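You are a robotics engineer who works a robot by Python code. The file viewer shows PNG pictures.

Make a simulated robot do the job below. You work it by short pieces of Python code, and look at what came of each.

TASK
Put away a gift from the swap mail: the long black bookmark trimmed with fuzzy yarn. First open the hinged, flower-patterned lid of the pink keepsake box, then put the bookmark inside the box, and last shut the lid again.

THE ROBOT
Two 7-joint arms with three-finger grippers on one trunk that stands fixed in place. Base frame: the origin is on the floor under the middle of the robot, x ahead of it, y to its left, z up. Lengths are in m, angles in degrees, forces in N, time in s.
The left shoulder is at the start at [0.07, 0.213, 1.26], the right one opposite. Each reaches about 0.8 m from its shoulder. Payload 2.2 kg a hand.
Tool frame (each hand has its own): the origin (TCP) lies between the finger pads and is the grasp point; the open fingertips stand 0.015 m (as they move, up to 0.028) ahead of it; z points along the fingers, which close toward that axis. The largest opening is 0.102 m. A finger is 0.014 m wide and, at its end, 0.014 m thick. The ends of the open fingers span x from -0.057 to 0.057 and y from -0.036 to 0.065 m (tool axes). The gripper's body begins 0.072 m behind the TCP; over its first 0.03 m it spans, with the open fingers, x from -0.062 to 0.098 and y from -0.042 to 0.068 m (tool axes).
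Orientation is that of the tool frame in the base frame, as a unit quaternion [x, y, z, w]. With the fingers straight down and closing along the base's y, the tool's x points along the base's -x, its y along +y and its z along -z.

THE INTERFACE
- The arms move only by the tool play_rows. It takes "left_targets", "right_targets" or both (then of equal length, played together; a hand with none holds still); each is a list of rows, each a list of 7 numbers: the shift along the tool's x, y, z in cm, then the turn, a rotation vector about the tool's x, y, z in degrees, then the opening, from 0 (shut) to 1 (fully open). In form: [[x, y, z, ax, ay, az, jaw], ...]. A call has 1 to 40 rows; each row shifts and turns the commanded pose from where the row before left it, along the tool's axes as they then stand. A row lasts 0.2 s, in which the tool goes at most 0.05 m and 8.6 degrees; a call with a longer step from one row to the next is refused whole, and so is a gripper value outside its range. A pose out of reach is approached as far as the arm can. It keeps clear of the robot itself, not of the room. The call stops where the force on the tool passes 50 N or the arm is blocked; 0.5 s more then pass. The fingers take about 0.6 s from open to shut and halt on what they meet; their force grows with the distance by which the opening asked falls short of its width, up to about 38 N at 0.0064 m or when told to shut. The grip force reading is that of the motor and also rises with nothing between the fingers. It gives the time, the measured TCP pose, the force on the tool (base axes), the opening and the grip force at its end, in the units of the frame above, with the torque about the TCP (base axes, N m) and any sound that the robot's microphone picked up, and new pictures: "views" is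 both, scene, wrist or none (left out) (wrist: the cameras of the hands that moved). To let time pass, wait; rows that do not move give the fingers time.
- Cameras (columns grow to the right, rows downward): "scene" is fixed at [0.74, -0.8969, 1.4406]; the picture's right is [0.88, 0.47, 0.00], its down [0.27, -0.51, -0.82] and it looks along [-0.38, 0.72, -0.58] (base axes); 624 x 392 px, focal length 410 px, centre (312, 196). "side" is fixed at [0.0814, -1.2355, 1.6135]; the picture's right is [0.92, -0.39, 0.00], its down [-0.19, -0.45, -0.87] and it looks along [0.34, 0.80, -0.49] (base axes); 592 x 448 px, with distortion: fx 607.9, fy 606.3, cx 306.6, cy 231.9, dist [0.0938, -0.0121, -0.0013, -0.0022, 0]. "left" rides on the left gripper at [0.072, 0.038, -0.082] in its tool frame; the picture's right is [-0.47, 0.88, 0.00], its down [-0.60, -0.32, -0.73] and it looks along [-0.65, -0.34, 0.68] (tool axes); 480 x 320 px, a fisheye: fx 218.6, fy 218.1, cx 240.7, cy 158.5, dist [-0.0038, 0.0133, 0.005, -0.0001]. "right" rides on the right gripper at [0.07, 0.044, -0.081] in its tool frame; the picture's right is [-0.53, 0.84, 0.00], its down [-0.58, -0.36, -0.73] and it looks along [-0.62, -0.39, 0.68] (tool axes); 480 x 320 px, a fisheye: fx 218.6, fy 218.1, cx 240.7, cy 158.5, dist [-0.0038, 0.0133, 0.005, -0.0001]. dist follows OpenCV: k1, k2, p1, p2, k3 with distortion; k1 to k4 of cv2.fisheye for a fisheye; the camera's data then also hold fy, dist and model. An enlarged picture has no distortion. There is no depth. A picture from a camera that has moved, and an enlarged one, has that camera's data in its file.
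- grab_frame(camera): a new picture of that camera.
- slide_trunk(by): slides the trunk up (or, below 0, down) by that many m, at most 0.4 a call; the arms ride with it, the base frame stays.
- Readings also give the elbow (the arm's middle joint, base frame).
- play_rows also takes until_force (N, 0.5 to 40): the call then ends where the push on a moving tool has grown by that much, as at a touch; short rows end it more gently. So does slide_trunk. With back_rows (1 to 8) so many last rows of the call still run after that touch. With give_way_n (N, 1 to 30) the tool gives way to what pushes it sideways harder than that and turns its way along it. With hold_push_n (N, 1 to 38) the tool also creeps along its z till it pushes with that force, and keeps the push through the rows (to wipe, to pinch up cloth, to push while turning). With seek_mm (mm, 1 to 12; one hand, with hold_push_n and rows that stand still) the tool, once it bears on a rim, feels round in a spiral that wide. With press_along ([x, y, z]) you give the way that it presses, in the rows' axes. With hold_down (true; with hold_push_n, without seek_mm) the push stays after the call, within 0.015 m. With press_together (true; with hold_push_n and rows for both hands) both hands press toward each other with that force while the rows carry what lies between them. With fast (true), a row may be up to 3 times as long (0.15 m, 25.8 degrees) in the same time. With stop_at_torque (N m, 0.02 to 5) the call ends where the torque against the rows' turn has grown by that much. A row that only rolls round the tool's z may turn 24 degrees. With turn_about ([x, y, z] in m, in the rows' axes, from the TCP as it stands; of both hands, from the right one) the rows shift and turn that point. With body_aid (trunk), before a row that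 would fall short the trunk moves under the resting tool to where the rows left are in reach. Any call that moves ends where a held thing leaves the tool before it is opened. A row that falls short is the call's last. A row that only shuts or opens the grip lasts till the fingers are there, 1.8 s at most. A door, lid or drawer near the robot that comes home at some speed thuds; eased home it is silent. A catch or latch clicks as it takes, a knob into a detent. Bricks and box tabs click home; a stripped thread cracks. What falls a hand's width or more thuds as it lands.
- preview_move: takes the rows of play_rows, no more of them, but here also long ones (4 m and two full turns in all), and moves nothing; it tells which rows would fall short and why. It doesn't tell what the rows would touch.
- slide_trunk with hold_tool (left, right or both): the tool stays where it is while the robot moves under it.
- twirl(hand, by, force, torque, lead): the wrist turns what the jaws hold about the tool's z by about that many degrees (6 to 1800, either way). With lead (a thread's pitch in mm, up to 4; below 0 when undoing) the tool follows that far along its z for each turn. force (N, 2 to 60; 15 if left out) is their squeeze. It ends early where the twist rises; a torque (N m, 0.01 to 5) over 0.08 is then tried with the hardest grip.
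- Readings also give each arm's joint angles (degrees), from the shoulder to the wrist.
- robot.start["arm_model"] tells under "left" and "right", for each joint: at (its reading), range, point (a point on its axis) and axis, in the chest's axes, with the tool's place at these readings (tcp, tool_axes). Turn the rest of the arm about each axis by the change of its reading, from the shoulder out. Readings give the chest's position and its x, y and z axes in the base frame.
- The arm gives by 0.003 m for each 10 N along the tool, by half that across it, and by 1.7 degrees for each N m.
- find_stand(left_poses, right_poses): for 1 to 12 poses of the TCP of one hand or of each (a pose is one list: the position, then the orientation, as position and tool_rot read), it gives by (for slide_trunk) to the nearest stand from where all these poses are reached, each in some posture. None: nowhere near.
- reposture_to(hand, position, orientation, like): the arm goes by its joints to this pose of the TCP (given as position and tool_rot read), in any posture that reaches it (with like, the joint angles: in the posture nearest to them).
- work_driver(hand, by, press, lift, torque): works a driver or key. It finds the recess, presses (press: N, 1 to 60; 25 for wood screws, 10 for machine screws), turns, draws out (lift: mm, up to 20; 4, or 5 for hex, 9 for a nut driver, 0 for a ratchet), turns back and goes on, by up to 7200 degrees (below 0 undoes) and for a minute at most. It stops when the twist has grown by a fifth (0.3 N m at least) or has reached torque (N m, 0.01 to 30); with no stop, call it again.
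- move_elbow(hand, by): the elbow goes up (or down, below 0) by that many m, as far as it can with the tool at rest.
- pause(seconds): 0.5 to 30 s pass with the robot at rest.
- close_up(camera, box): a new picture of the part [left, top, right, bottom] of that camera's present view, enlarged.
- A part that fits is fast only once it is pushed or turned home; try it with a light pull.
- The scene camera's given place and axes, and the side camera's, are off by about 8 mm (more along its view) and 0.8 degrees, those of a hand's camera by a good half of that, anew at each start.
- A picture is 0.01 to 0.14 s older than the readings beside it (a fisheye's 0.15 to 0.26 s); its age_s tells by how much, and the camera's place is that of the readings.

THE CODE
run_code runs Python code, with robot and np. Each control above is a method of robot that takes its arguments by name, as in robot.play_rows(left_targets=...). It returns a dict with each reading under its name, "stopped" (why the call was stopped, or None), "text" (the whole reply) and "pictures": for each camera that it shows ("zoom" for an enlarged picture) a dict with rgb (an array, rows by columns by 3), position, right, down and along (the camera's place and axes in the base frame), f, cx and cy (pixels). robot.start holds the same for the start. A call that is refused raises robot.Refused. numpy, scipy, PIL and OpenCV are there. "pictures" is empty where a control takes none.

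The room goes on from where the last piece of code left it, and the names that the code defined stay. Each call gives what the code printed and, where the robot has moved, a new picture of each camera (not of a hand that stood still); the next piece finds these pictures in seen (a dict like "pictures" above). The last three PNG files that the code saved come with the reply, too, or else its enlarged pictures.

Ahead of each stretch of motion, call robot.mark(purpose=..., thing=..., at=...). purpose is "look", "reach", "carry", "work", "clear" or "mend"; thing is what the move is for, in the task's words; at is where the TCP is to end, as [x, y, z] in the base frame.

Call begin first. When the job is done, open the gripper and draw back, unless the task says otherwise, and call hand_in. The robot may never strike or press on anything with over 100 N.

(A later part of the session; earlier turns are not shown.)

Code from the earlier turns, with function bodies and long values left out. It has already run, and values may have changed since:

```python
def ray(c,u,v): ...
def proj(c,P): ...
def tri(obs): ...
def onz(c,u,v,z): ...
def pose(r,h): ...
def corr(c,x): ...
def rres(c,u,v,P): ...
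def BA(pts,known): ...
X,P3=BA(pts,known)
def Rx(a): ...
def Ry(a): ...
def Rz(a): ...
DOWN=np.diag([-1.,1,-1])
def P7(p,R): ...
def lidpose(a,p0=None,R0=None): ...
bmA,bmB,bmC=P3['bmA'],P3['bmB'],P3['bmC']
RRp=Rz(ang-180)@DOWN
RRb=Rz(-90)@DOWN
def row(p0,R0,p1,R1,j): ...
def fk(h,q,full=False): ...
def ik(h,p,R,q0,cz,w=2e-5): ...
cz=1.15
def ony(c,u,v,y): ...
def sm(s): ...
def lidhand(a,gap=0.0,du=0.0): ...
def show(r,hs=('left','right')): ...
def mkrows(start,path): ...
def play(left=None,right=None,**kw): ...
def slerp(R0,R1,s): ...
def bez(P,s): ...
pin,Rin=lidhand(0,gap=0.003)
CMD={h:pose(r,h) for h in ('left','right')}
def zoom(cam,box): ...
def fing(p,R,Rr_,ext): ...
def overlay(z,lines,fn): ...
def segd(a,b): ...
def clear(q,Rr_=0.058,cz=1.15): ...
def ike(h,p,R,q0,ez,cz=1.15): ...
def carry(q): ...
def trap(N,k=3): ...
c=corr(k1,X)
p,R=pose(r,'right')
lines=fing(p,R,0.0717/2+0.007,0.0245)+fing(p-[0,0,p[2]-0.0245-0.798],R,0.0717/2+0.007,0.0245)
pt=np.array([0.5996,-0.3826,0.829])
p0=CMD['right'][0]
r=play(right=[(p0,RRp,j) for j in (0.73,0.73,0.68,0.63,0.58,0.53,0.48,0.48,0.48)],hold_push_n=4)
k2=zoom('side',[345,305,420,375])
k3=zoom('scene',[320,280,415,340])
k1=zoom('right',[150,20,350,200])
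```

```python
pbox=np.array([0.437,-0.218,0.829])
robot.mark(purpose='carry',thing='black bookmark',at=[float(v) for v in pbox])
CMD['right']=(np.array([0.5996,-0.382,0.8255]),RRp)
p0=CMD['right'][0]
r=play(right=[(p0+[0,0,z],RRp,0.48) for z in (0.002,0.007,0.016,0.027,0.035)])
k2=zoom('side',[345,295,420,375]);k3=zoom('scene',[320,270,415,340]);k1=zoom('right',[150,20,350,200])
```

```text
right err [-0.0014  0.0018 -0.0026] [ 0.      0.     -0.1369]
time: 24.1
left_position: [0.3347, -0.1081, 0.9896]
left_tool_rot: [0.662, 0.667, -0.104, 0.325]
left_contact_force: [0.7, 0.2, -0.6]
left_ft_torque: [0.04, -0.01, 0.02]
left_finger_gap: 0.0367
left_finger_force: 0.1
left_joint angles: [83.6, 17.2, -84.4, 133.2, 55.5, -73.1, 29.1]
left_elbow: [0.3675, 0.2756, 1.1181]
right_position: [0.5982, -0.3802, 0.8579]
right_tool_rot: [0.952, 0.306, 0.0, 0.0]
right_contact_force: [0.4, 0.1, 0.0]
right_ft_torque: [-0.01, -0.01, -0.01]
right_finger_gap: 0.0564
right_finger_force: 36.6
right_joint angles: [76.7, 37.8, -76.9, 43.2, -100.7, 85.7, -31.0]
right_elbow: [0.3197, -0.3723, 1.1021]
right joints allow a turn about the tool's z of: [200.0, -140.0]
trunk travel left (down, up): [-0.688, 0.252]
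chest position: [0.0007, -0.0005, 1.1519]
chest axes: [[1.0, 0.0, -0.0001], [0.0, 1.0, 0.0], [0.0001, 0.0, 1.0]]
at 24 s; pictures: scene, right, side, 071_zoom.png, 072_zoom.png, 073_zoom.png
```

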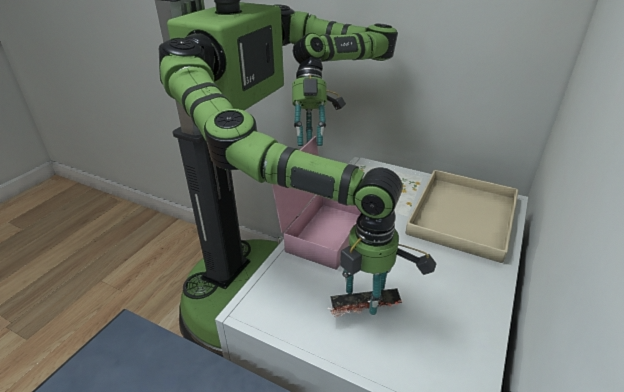

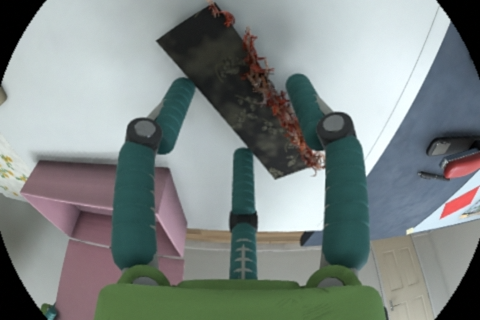

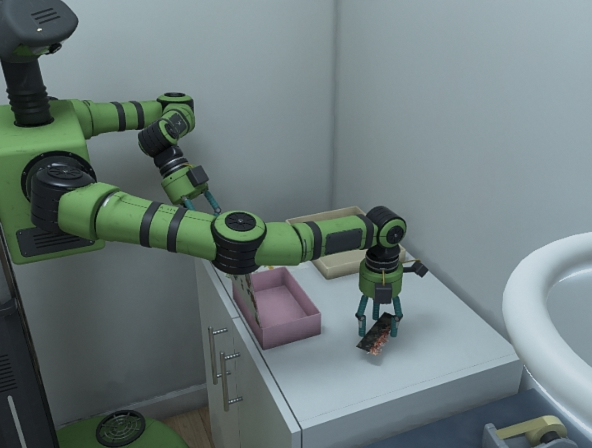

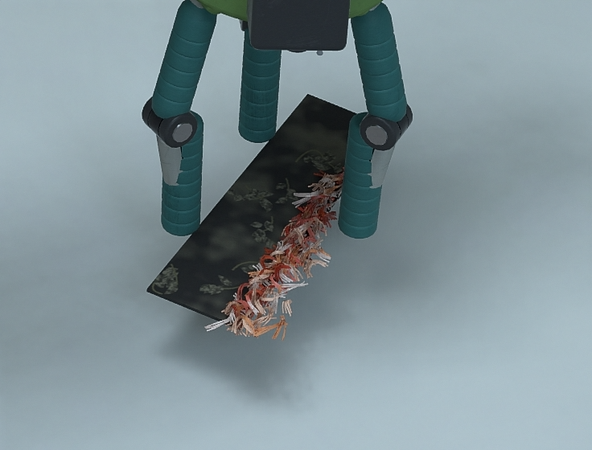

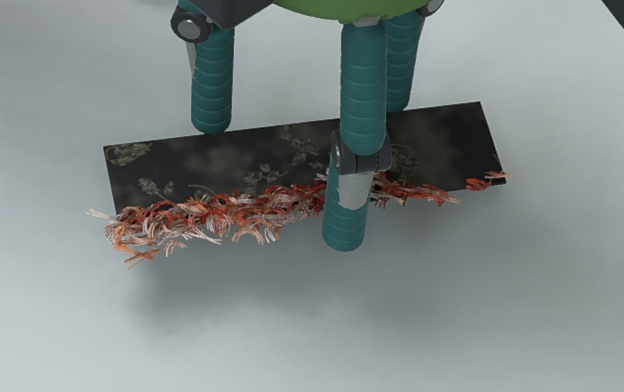

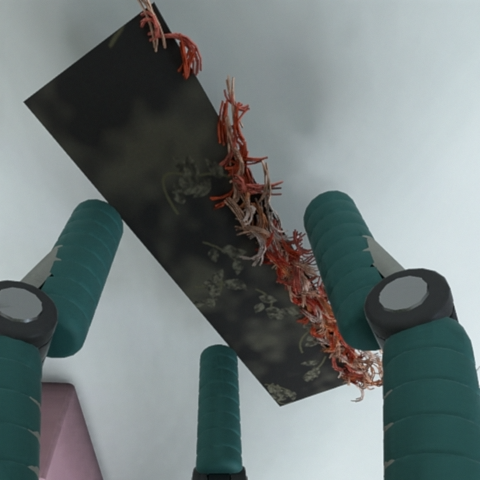

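```python
pbox=np.array([0.437,-0.216,0.829])
p0=CMD['right'][0]
pab=pbox+[0,0,0.062]
path=[(bez([p0,p0+[0,0,0.075],pab+[0.02,-0.02,0.055],pab],s),slerp(RRp,RRb,sm(s*1.1)),0.48) for s in trap(15)]
pv=robot.preview_move(right_targets=mkrows(CMD['right'],path+[(pbox,RRb,0.48)]))['text'];print(pv)
if 'every row' in pv:
    r=play(right=path)
    k2=zoom('side',[170,170,370,360]);k3=zoom('scene',[220,90,400,275])
    q=np.array(r['right_joint angles']);print(clear(q,0.035));print(clear(ik('right',pbox,RRb,q,cz)[0],0.035))
```

```text
every row is in reach
right err [-0.0001  0.0007 -0.0016] [0.1621 0.     0.1621]
time: 27.4
left_position: [0.3345, -0.1082, 0.9896]
left_tool_rot: [0.662, 0.667, -0.104, 0.325]
left_contact_force: [-0.4, 0.1, 0.4]
left_ft_torque: [-0.02, 0.04, -0.02]
left_finger_gap: 0.0367
left_finger_force: 0.1
left_joint angles: [83.6, 17.2, -84.4, 133.2, 55.5, -73.1, 29.1]
left_elbow: [0.3675, 0.2756, 1.1181]
right_position: [0.4369, -0.2153, 0.8894]
right_tool_rot: [0.706, 0.708, 0.001, -0.001]
right_contact_force: [-0.2, 0.3, 0.5]
right_ft_torque: [-0.01, -0.01, 0.01]
right_finger_gap: 0.0564
right_finger_force: 36.7
right_joint angles: [73.2, 53.2, -78.2, 112.9, -99.8, 92.1, -31.8]
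right_elbow: [0.2667, -0.4355, 1.0977]
right joints allow a turn about the tool's z of: [200.0, -140.0]
trunk travel left (down, up): [-0.688, 0.252]
chest position: [0.0006, -0.0005, 1.1519]
chest axes: [[1.0, 0.0, 0.0], [0.0, 1.0, 0.0], [0.0, 0.0, 1.0]]
(array([0.125, 0.057, 0.024, 0.034, 0.093]), array([ 0.4359, -0.215 ,  0.8894]), array([ 0.2661, -0.438 ,  1.0969]))
(array([0.112, 0.013, 0.017, 0.031, 0.086]), array([ 0.437, -0.216,  0.829]), array([ 0.2635, -0.4334,  1.0733]))
at 27 s; pictures: scene, right, side, 077_zoom.png, 078_zoom.png
```

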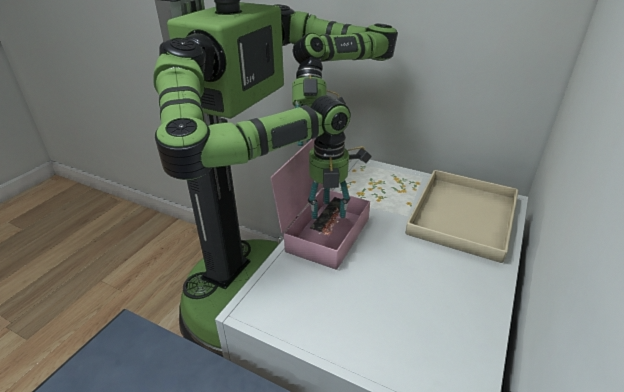

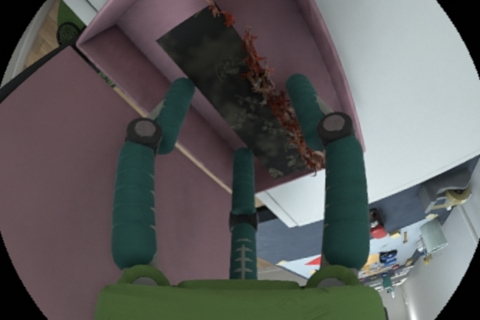

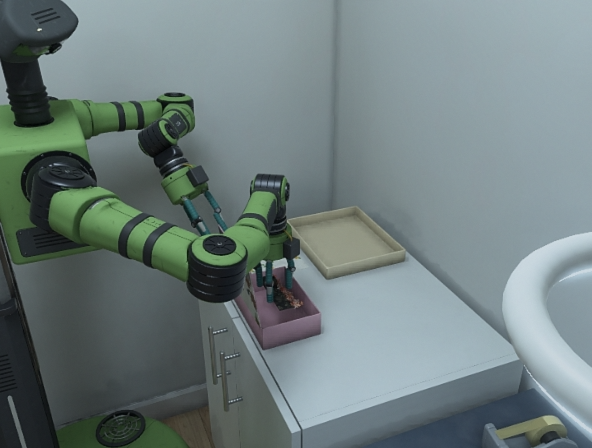

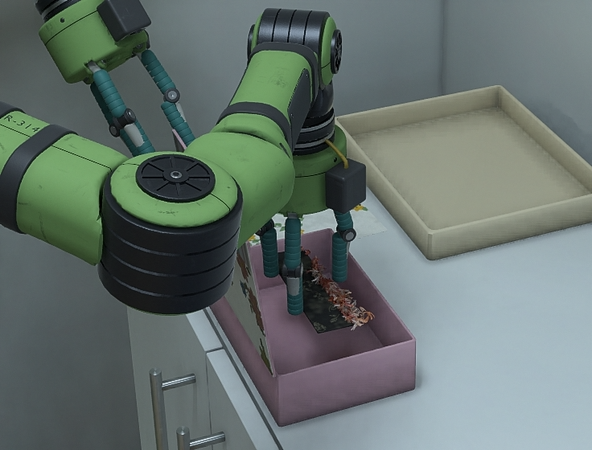

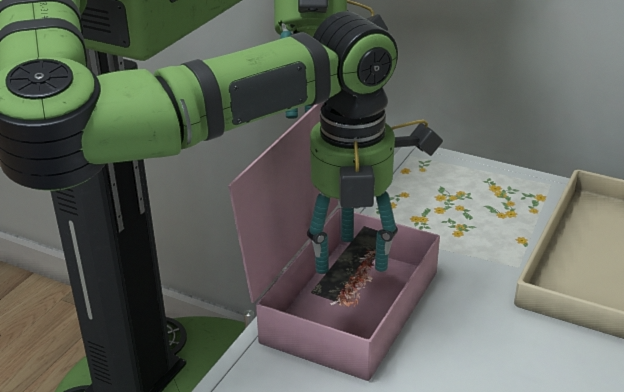

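```python
p0=CMD['right'][0];pt=np.array([0.438,-0.216,0.835])
r=play(right=[(p0+(pt-p0)*s,RRb,0.48) for s in (0.12,0.35,0.6,0.82,0.95,1)])
if r['stopped'] is None:
    r=play(right=[(pt-[0,0,0.0012*i],RRb,0.48) for i in range(1,10)],until_force=2.5)
k3=zoom('scene',[250,150,390,275]);k1=zoom('right',[110,0,390,220])
```

```text
right err [-0.0004  0.0006 -0.0026] [ 0.1621 -0.1621  0.1621]
time: 29.0
left_position: [0.3346, -0.1081, 0.9896]
left_tool_rot: [0.662, 0.667, -0.104, 0.325]
left_contact_force: [0.6, -0.2, 0.1]
left_ft_torque: [0.0, -0.01, -0.02]
left_finger_gap: 0.0367
left_finger_force: 0.0
left_joint angles: [83.6, 17.2, -84.4, 133.2, 55.5, -73.1, 29.1]
left_elbow: [0.3675, 0.2756, 1.1181]
right_position: [0.4376, -0.2154, 0.8324]
right_tool_rot: [0.706, 0.708, 0.002, 0.0]
right_contact_force: [-0.5, -0.2, 0.7]
right_ft_torque: [0.01, 0.02, -0.03]
right_finger_gap: 0.0564
right_finger_force: 37.0
right_joint angles: [67.2, 52.0, -81.2, 109.5, -106.2, 85.7, -33.2]
right_elbow: [0.2611, -0.4357, 1.0729]
right joints allow a turn about the tool's z of: [210.0, -140.0]
trunk travel left (down, up): [-0.688, 0.252]
chest position: [0.0006, -0.0005, 1.1519]
chest axes: [[1.0, 0.0, 0.0], [0.0, 1.0, 0.0], [0.0, 0.0, 1.0]]
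right err [-0.001   0.0007  0.0043] [0.1621 0.     0.1621]
time: 30.5
left_position: [0.3346, -0.1081, 0.9895]
left_tool_rot: [0.662, 0.667, -0.104, 0.325]
left_contact_force: [0.1, -0.5, 0.0]
left_ft_torque: [0.0, 0.0, 0.0]
left_finger_gap: 0.0367
left_finger_force: 0.0
left_joint angles: [83.6, 17.2, -84.4, 133.2, 55.5, -73.1, 29.1]
left_elbow: [0.3675, 0.2756, 1.1181]
right_position: [0.437, -0.2153, 0.8285]
right_tool_rot: [0.706, 0.708, 0.001, -0.001]
right_contact_force: [-0.7, -0.5, 0.1]
right_ft_torque: [-0.02, 0.01, 0.03]
right_finger_gap: 0.0564
right_finger_force: 37.0
right_joint angles: [66.9, 52.0, -81.4, 109.4, -106.4, 85.4, -33.2]
right_elbow: [0.2639, -0.4332, 1.0743]
right joints allow a turn about the tool's z of: [210.0, -140.0]
trunk travel left (down, up): [-0.688, 0.252]
chest position: [0.0006, -0.0005, 1.1519]
chest axes: [[1.0, 0.0, 0.0], [0.0, 1.0, 0.0], [0.0, 0.0, 1.0]]
stopped in row 5 (right hand): the force on the tool changed by as much as was asked; the commanded pose now lies on the row's line, as far along as the tool got
at 31 s; pictures: scene, right, side, 082_zoom.png, 083_zoom.png
```

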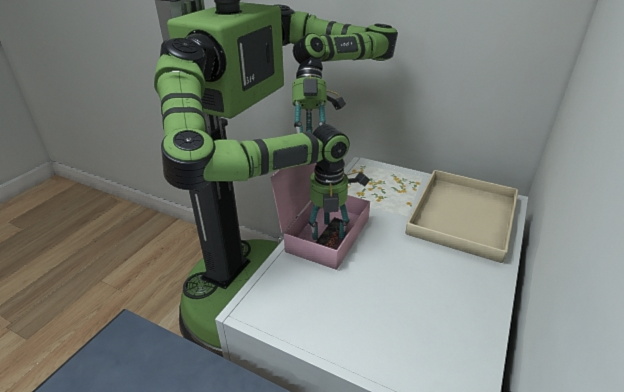

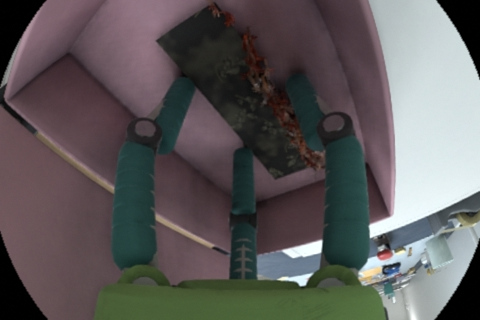

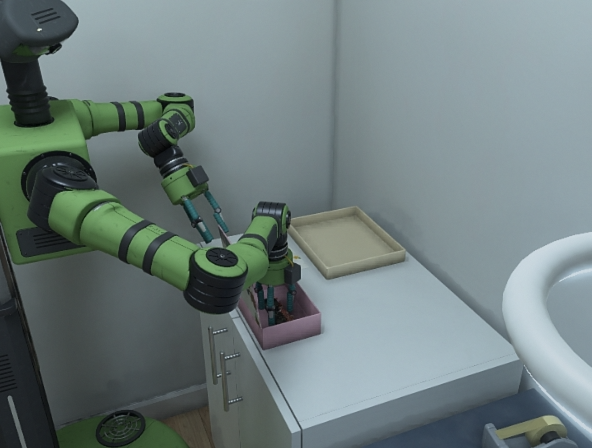

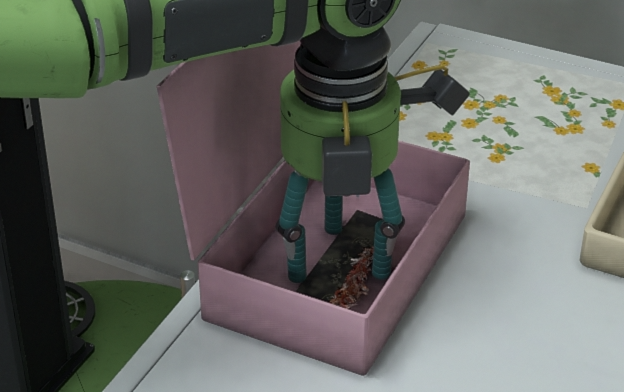

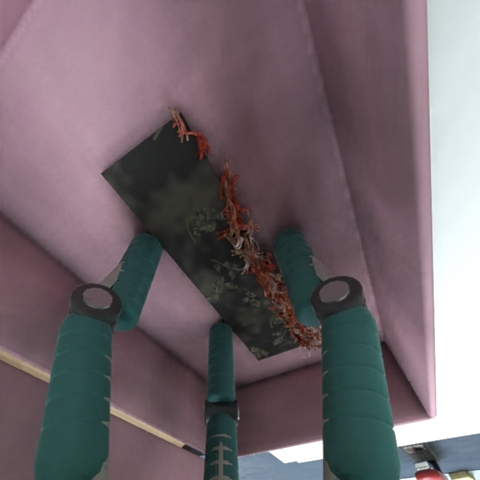

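```python
pend=np.array([0.42,-0.43,1.05])
robot.mark(purpose='clear',thing='black bookmark',at=[float(v) for v in pend])
CMD['right']=(np.array([0.438,-0.216,0.8295]),RRb)
p0=CMD['right'][0]
path=[(p0,RRb,0.66)]*2+[(p0+[0,0,z],RRb,0.66) for z in (0.004,0.015,0.035,0.06)]
p1=p0+[0,0,0.06]
ss=np.cumsum([1,1,1,1,1,1,1,0.8,0.5,0.25]);ss/=ss[-1]
path+=[(bez([p1,p1+[0.005,0,0.08],pend+[0.03,0.1,0],pend],s),RRb,0.66+0.34*sm(2*s-1)) for s in ss]
pv=robot.preview_move(right_targets=mkrows(CMD['right'],path))['text'];print(pv)
if 'every row' in pv:
    r=play(right=path)
    k3=zoom('scene',[240,110,400,275]);h1=zoom('left',[150,0,330,180])
```

```text
every row is in reach
right err [-0.0013 -0.0001 -0.001 ] [ 0.2431 -0.081   0.1621]
time: 34.4
left_position: [0.3345, -0.1082, 0.9896]
left_tool_rot: [0.662, 0.667, -0.104, 0.325]
left_contact_force: [-1.2, 0.1, 0.9]
left_ft_torque: [-0.04, 0.0, -0.01]
left_finger_gap: 0.0367
left_finger_force: 0.1
left_joint angles: [83.6, 17.2, -84.4, 133.2, 55.5, -73.1, 29.1]
left_elbow: [0.3675, 0.2756, 1.1181]
right_position: [0.4187, -0.4301, 1.049]
right_tool_rot: [0.706, 0.708, 0.002, -0.001]
right_contact_force: [0.5, -1.5, 0.2]
right_ft_torque: [-0.02, 0.02, 0.02]
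right_finger_gap: 0.0971
right_finger_force: 0.2
right_joint angles: [86.3, 75.9, -64.1, 97.4, -87.7, 112.1, -68.4]
right_elbow: [0.1699, -0.5015, 1.1576]
right joints allow a turn about the tool's z of: [240.0, -100.0]
trunk travel left (down, up): [-0.688, 0.252]
chest position: [0.0005, -0.0006, 1.1519]
chest axes: [[1.0, 0.0, 0.0001], [0.0, 1.0, 0.0001], [-0.0001, -0.0001, 1.0]]
at 34 s; pictures: scene, right, side, 087_zoom.png, 088_zoom.png
```

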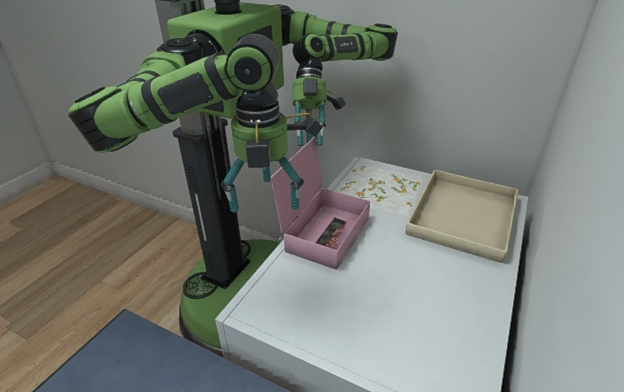

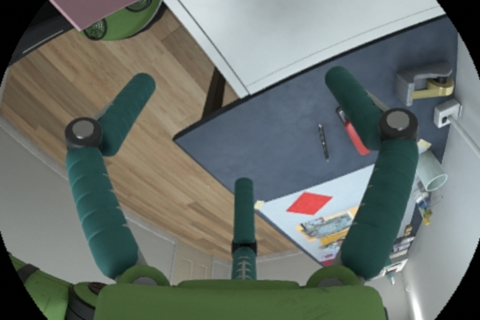

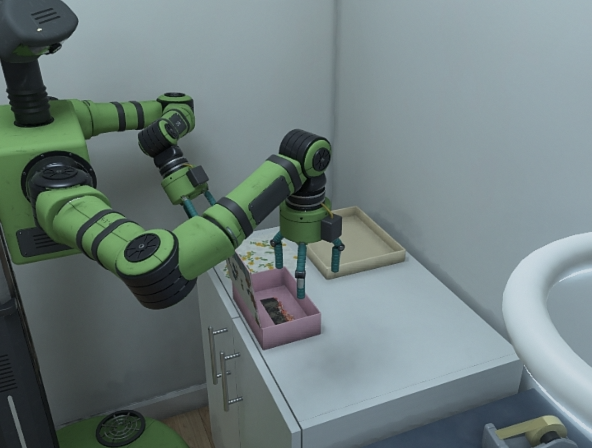

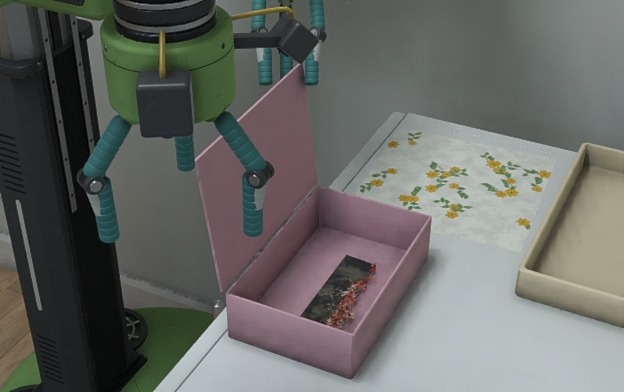

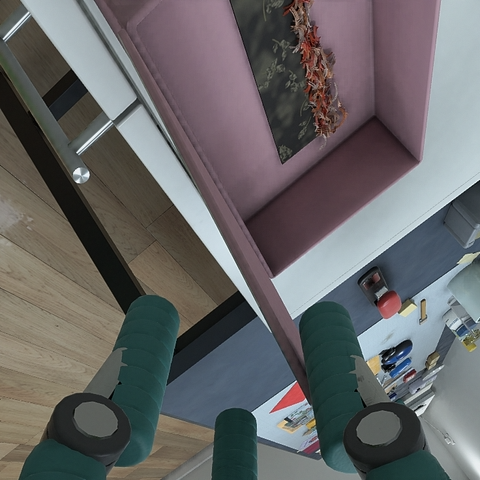

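```python
robot.mark(purpose='work',thing='lid of the pink keepsake box',at=[float(v) for v in pin])
angs=[97,93,88,82,75,68,61,54,47,40,33,26,20,15,10,6,3,1]
path=[(*lidhand(a),0.37) for a in angs]+[(*lidhand(0,gap=0.001),0.37),(pin,Rin,0.37)]
pv=robot.preview_move(left_targets=mkrows(CMD['left'],path))['text'];print(pv)
if 'every row' in pv:
    r=play(left=path)
    h1=zoom('left',[170,20,330,180]);h2=zoom('scene',[340,170,410,225]);h3=zoom('scene',[270,170,400,280])
```

```text
every row is in reach
left err [-0.0003  0.001  -0.0009] [-0.0015 -0.0573 -0.0992]
time: 38.9
left_position: [0.5132, -0.1126, 0.87]
left_tool_rot: [0.001, 0.866, -0.5, 0.0]
left_contact_force: [-0.1, -0.1, -0.5]
left_ft_torque: [0.0, 0.0, 0.0]
left_finger_gap: 0.0367
left_finger_force: 0.1
left_joint angles: [56.5, 17.2, -70.2, 74.6, 104.5, -46.4, 31.8]
left_elbow: [0.3201, 0.2755, 0.9946]
right_position: [0.4189, -0.4296, 1.0489]
right_tool_rot: [0.706, 0.708, 0.001, -0.001]
right_contact_force: [0.2, 0.3, 0.4]
right_ft_torque: [0.01, 0.01, -0.02]
right_finger_gap: 0.0971
right_finger_force: 0.1
right_joint angles: [86.3, 75.8, -64.1, 97.4, -87.8, 112.2, -68.3]
right_elbow: [0.1709, -0.4993, 1.157]
left joints allow a turn about the tool's z of: [200.0, -170.0]
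trunk travel left (down, up): [-0.688, 0.252]
chest position: [0.0006, -0.0005, 1.1518]
chest axes: [[1.0, 0.0, 0.0], [0.0, 1.0, 0.0], [0.0, 0.0, 1.0]]
heard: thud
at 39 s; pictures: scene, left, side, 092_zoom.png, 093_zoom.png, 094_zoom.png
```

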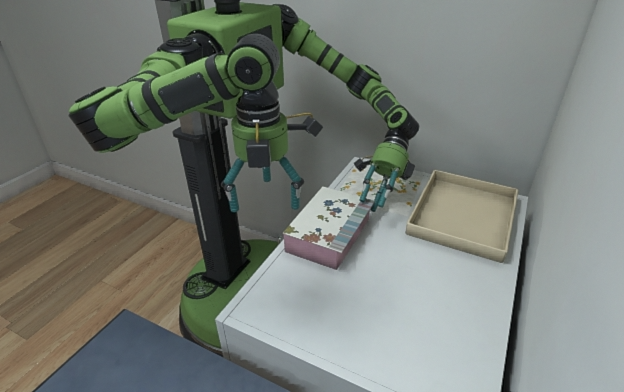

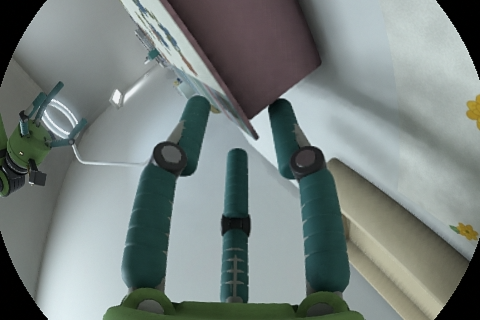

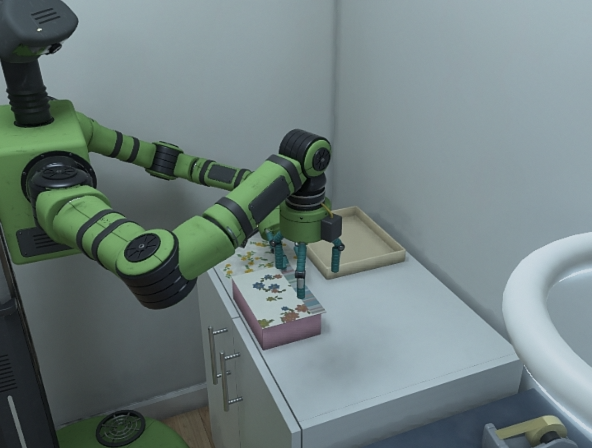

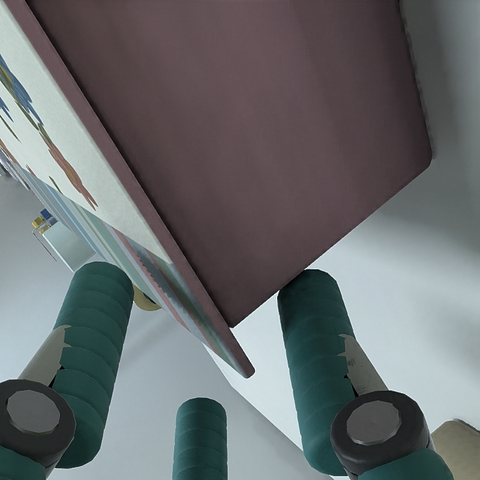

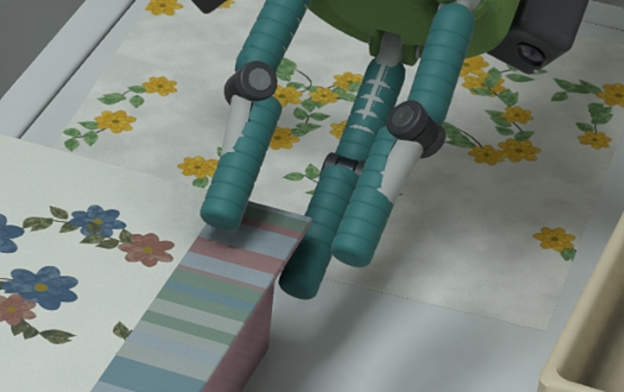

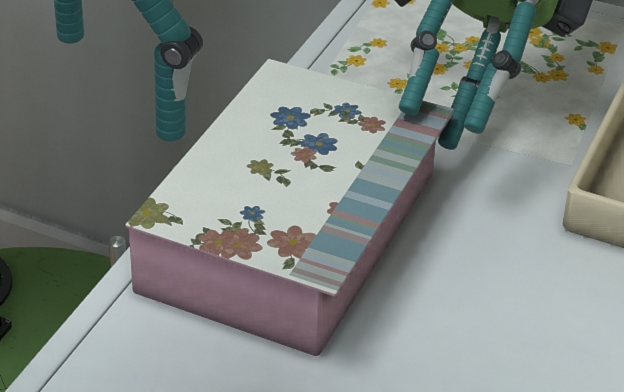

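```python
d=Rin[:,2]
pe=np.array([0.49,-0.03,1.0])
robot.mark(purpose='clear',thing='lid of the pink keepsake box',at=[float(v) for v in pe])
path=[(pin-d*t,Rin,0.37) for t in (0.005,0.018,0.038)]
p1=pin-d*0.038
ss=np.cumsum([1,1,1,1,0.8,0.5,0.25]);ss/=ss[-1]
path+=[(bez([p1,p1-d*0.05,pe],s),slerp(Rin,Rx(-40)@DOWN,s),0.37+0.63*sm(s)) for s in ss]
pv=robot.preview_move(left_targets=mkrows(CMD['left'],path))['text'];print(pv)
if 'every row' in pv:
    r=play(left=path)
    h3=zoom('scene',[270,170,400,280]);h2=zoom('side',[290,290,340,345])
```

```text
every row is in reach
left err [-0.001   0.0019 -0.0004] [ 0.3764  0.4306 -0.1567]
time: 41.4
left_position: [0.489, -0.0281, 0.9996]
left_tool_rot: [0.0, 0.941, -0.339, -0.004]
left_contact_force: [-0.9, -0.4, -0.2]
left_ft_torque: [0.0, -0.02, 0.01]
left_finger_gap: 0.0991
left_finger_force: 0.2
left_joint angles: [80.6, 30.1, -74.8, 95.3, 101.3, -65.8, 61.1]
left_elbow: [0.3441, 0.343, 1.1129]
right_position: [0.4197, -0.4298, 1.0507]
right_tool_rot: [0.706, 0.708, 0.001, -0.001]
right_contact_force: [0.6, 1.1, 0.4]
right_ft_torque: [0.02, -0.03, -0.02]
right_finger_gap: 0.0971
right_finger_force: 0.1
right_joint angles: [86.2, 75.9, -64.2, 97.5, -87.8, 112.0, -68.3]
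right_elbow: [0.1698, -0.4989, 1.1589]
left joints allow a turn about the tool's z of: [230.0, -110.0]
trunk travel left (down, up): [-0.688, 0.252]
chest position: [0.0007, 0.0009, 1.1514]
chest axes: [[1.0, 0.0, -0.0001], [0.0, 1.0, -0.0001], [0.0001, 0.0001, 1.0]]
at 41 s; pictures: scene, left, side, 098_zoom.png, 099_zoom.png
```

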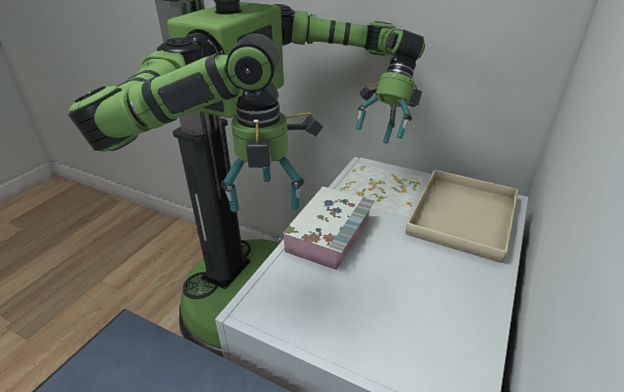

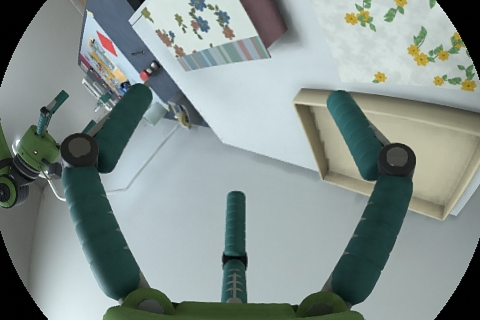

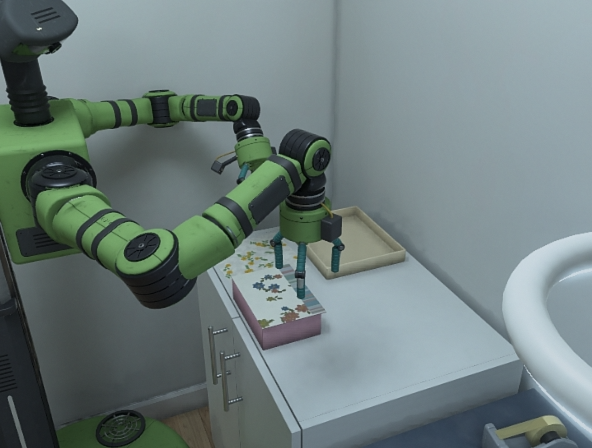

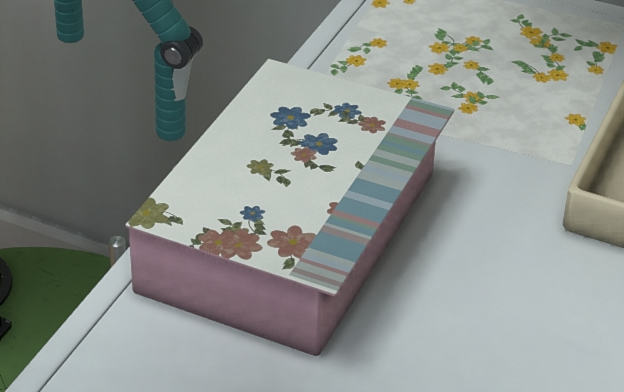

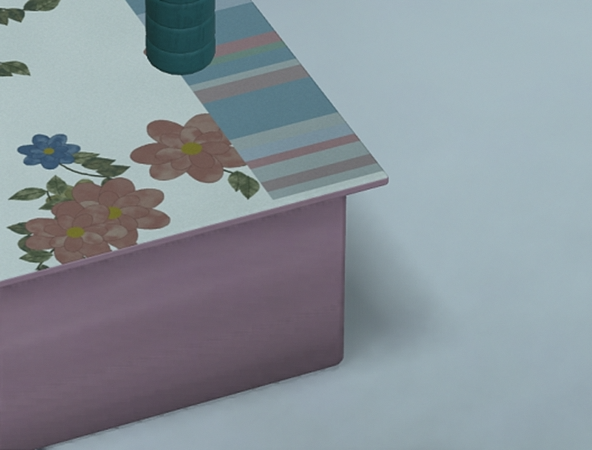

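Request:
hand_in()

```text
Handed in.
```

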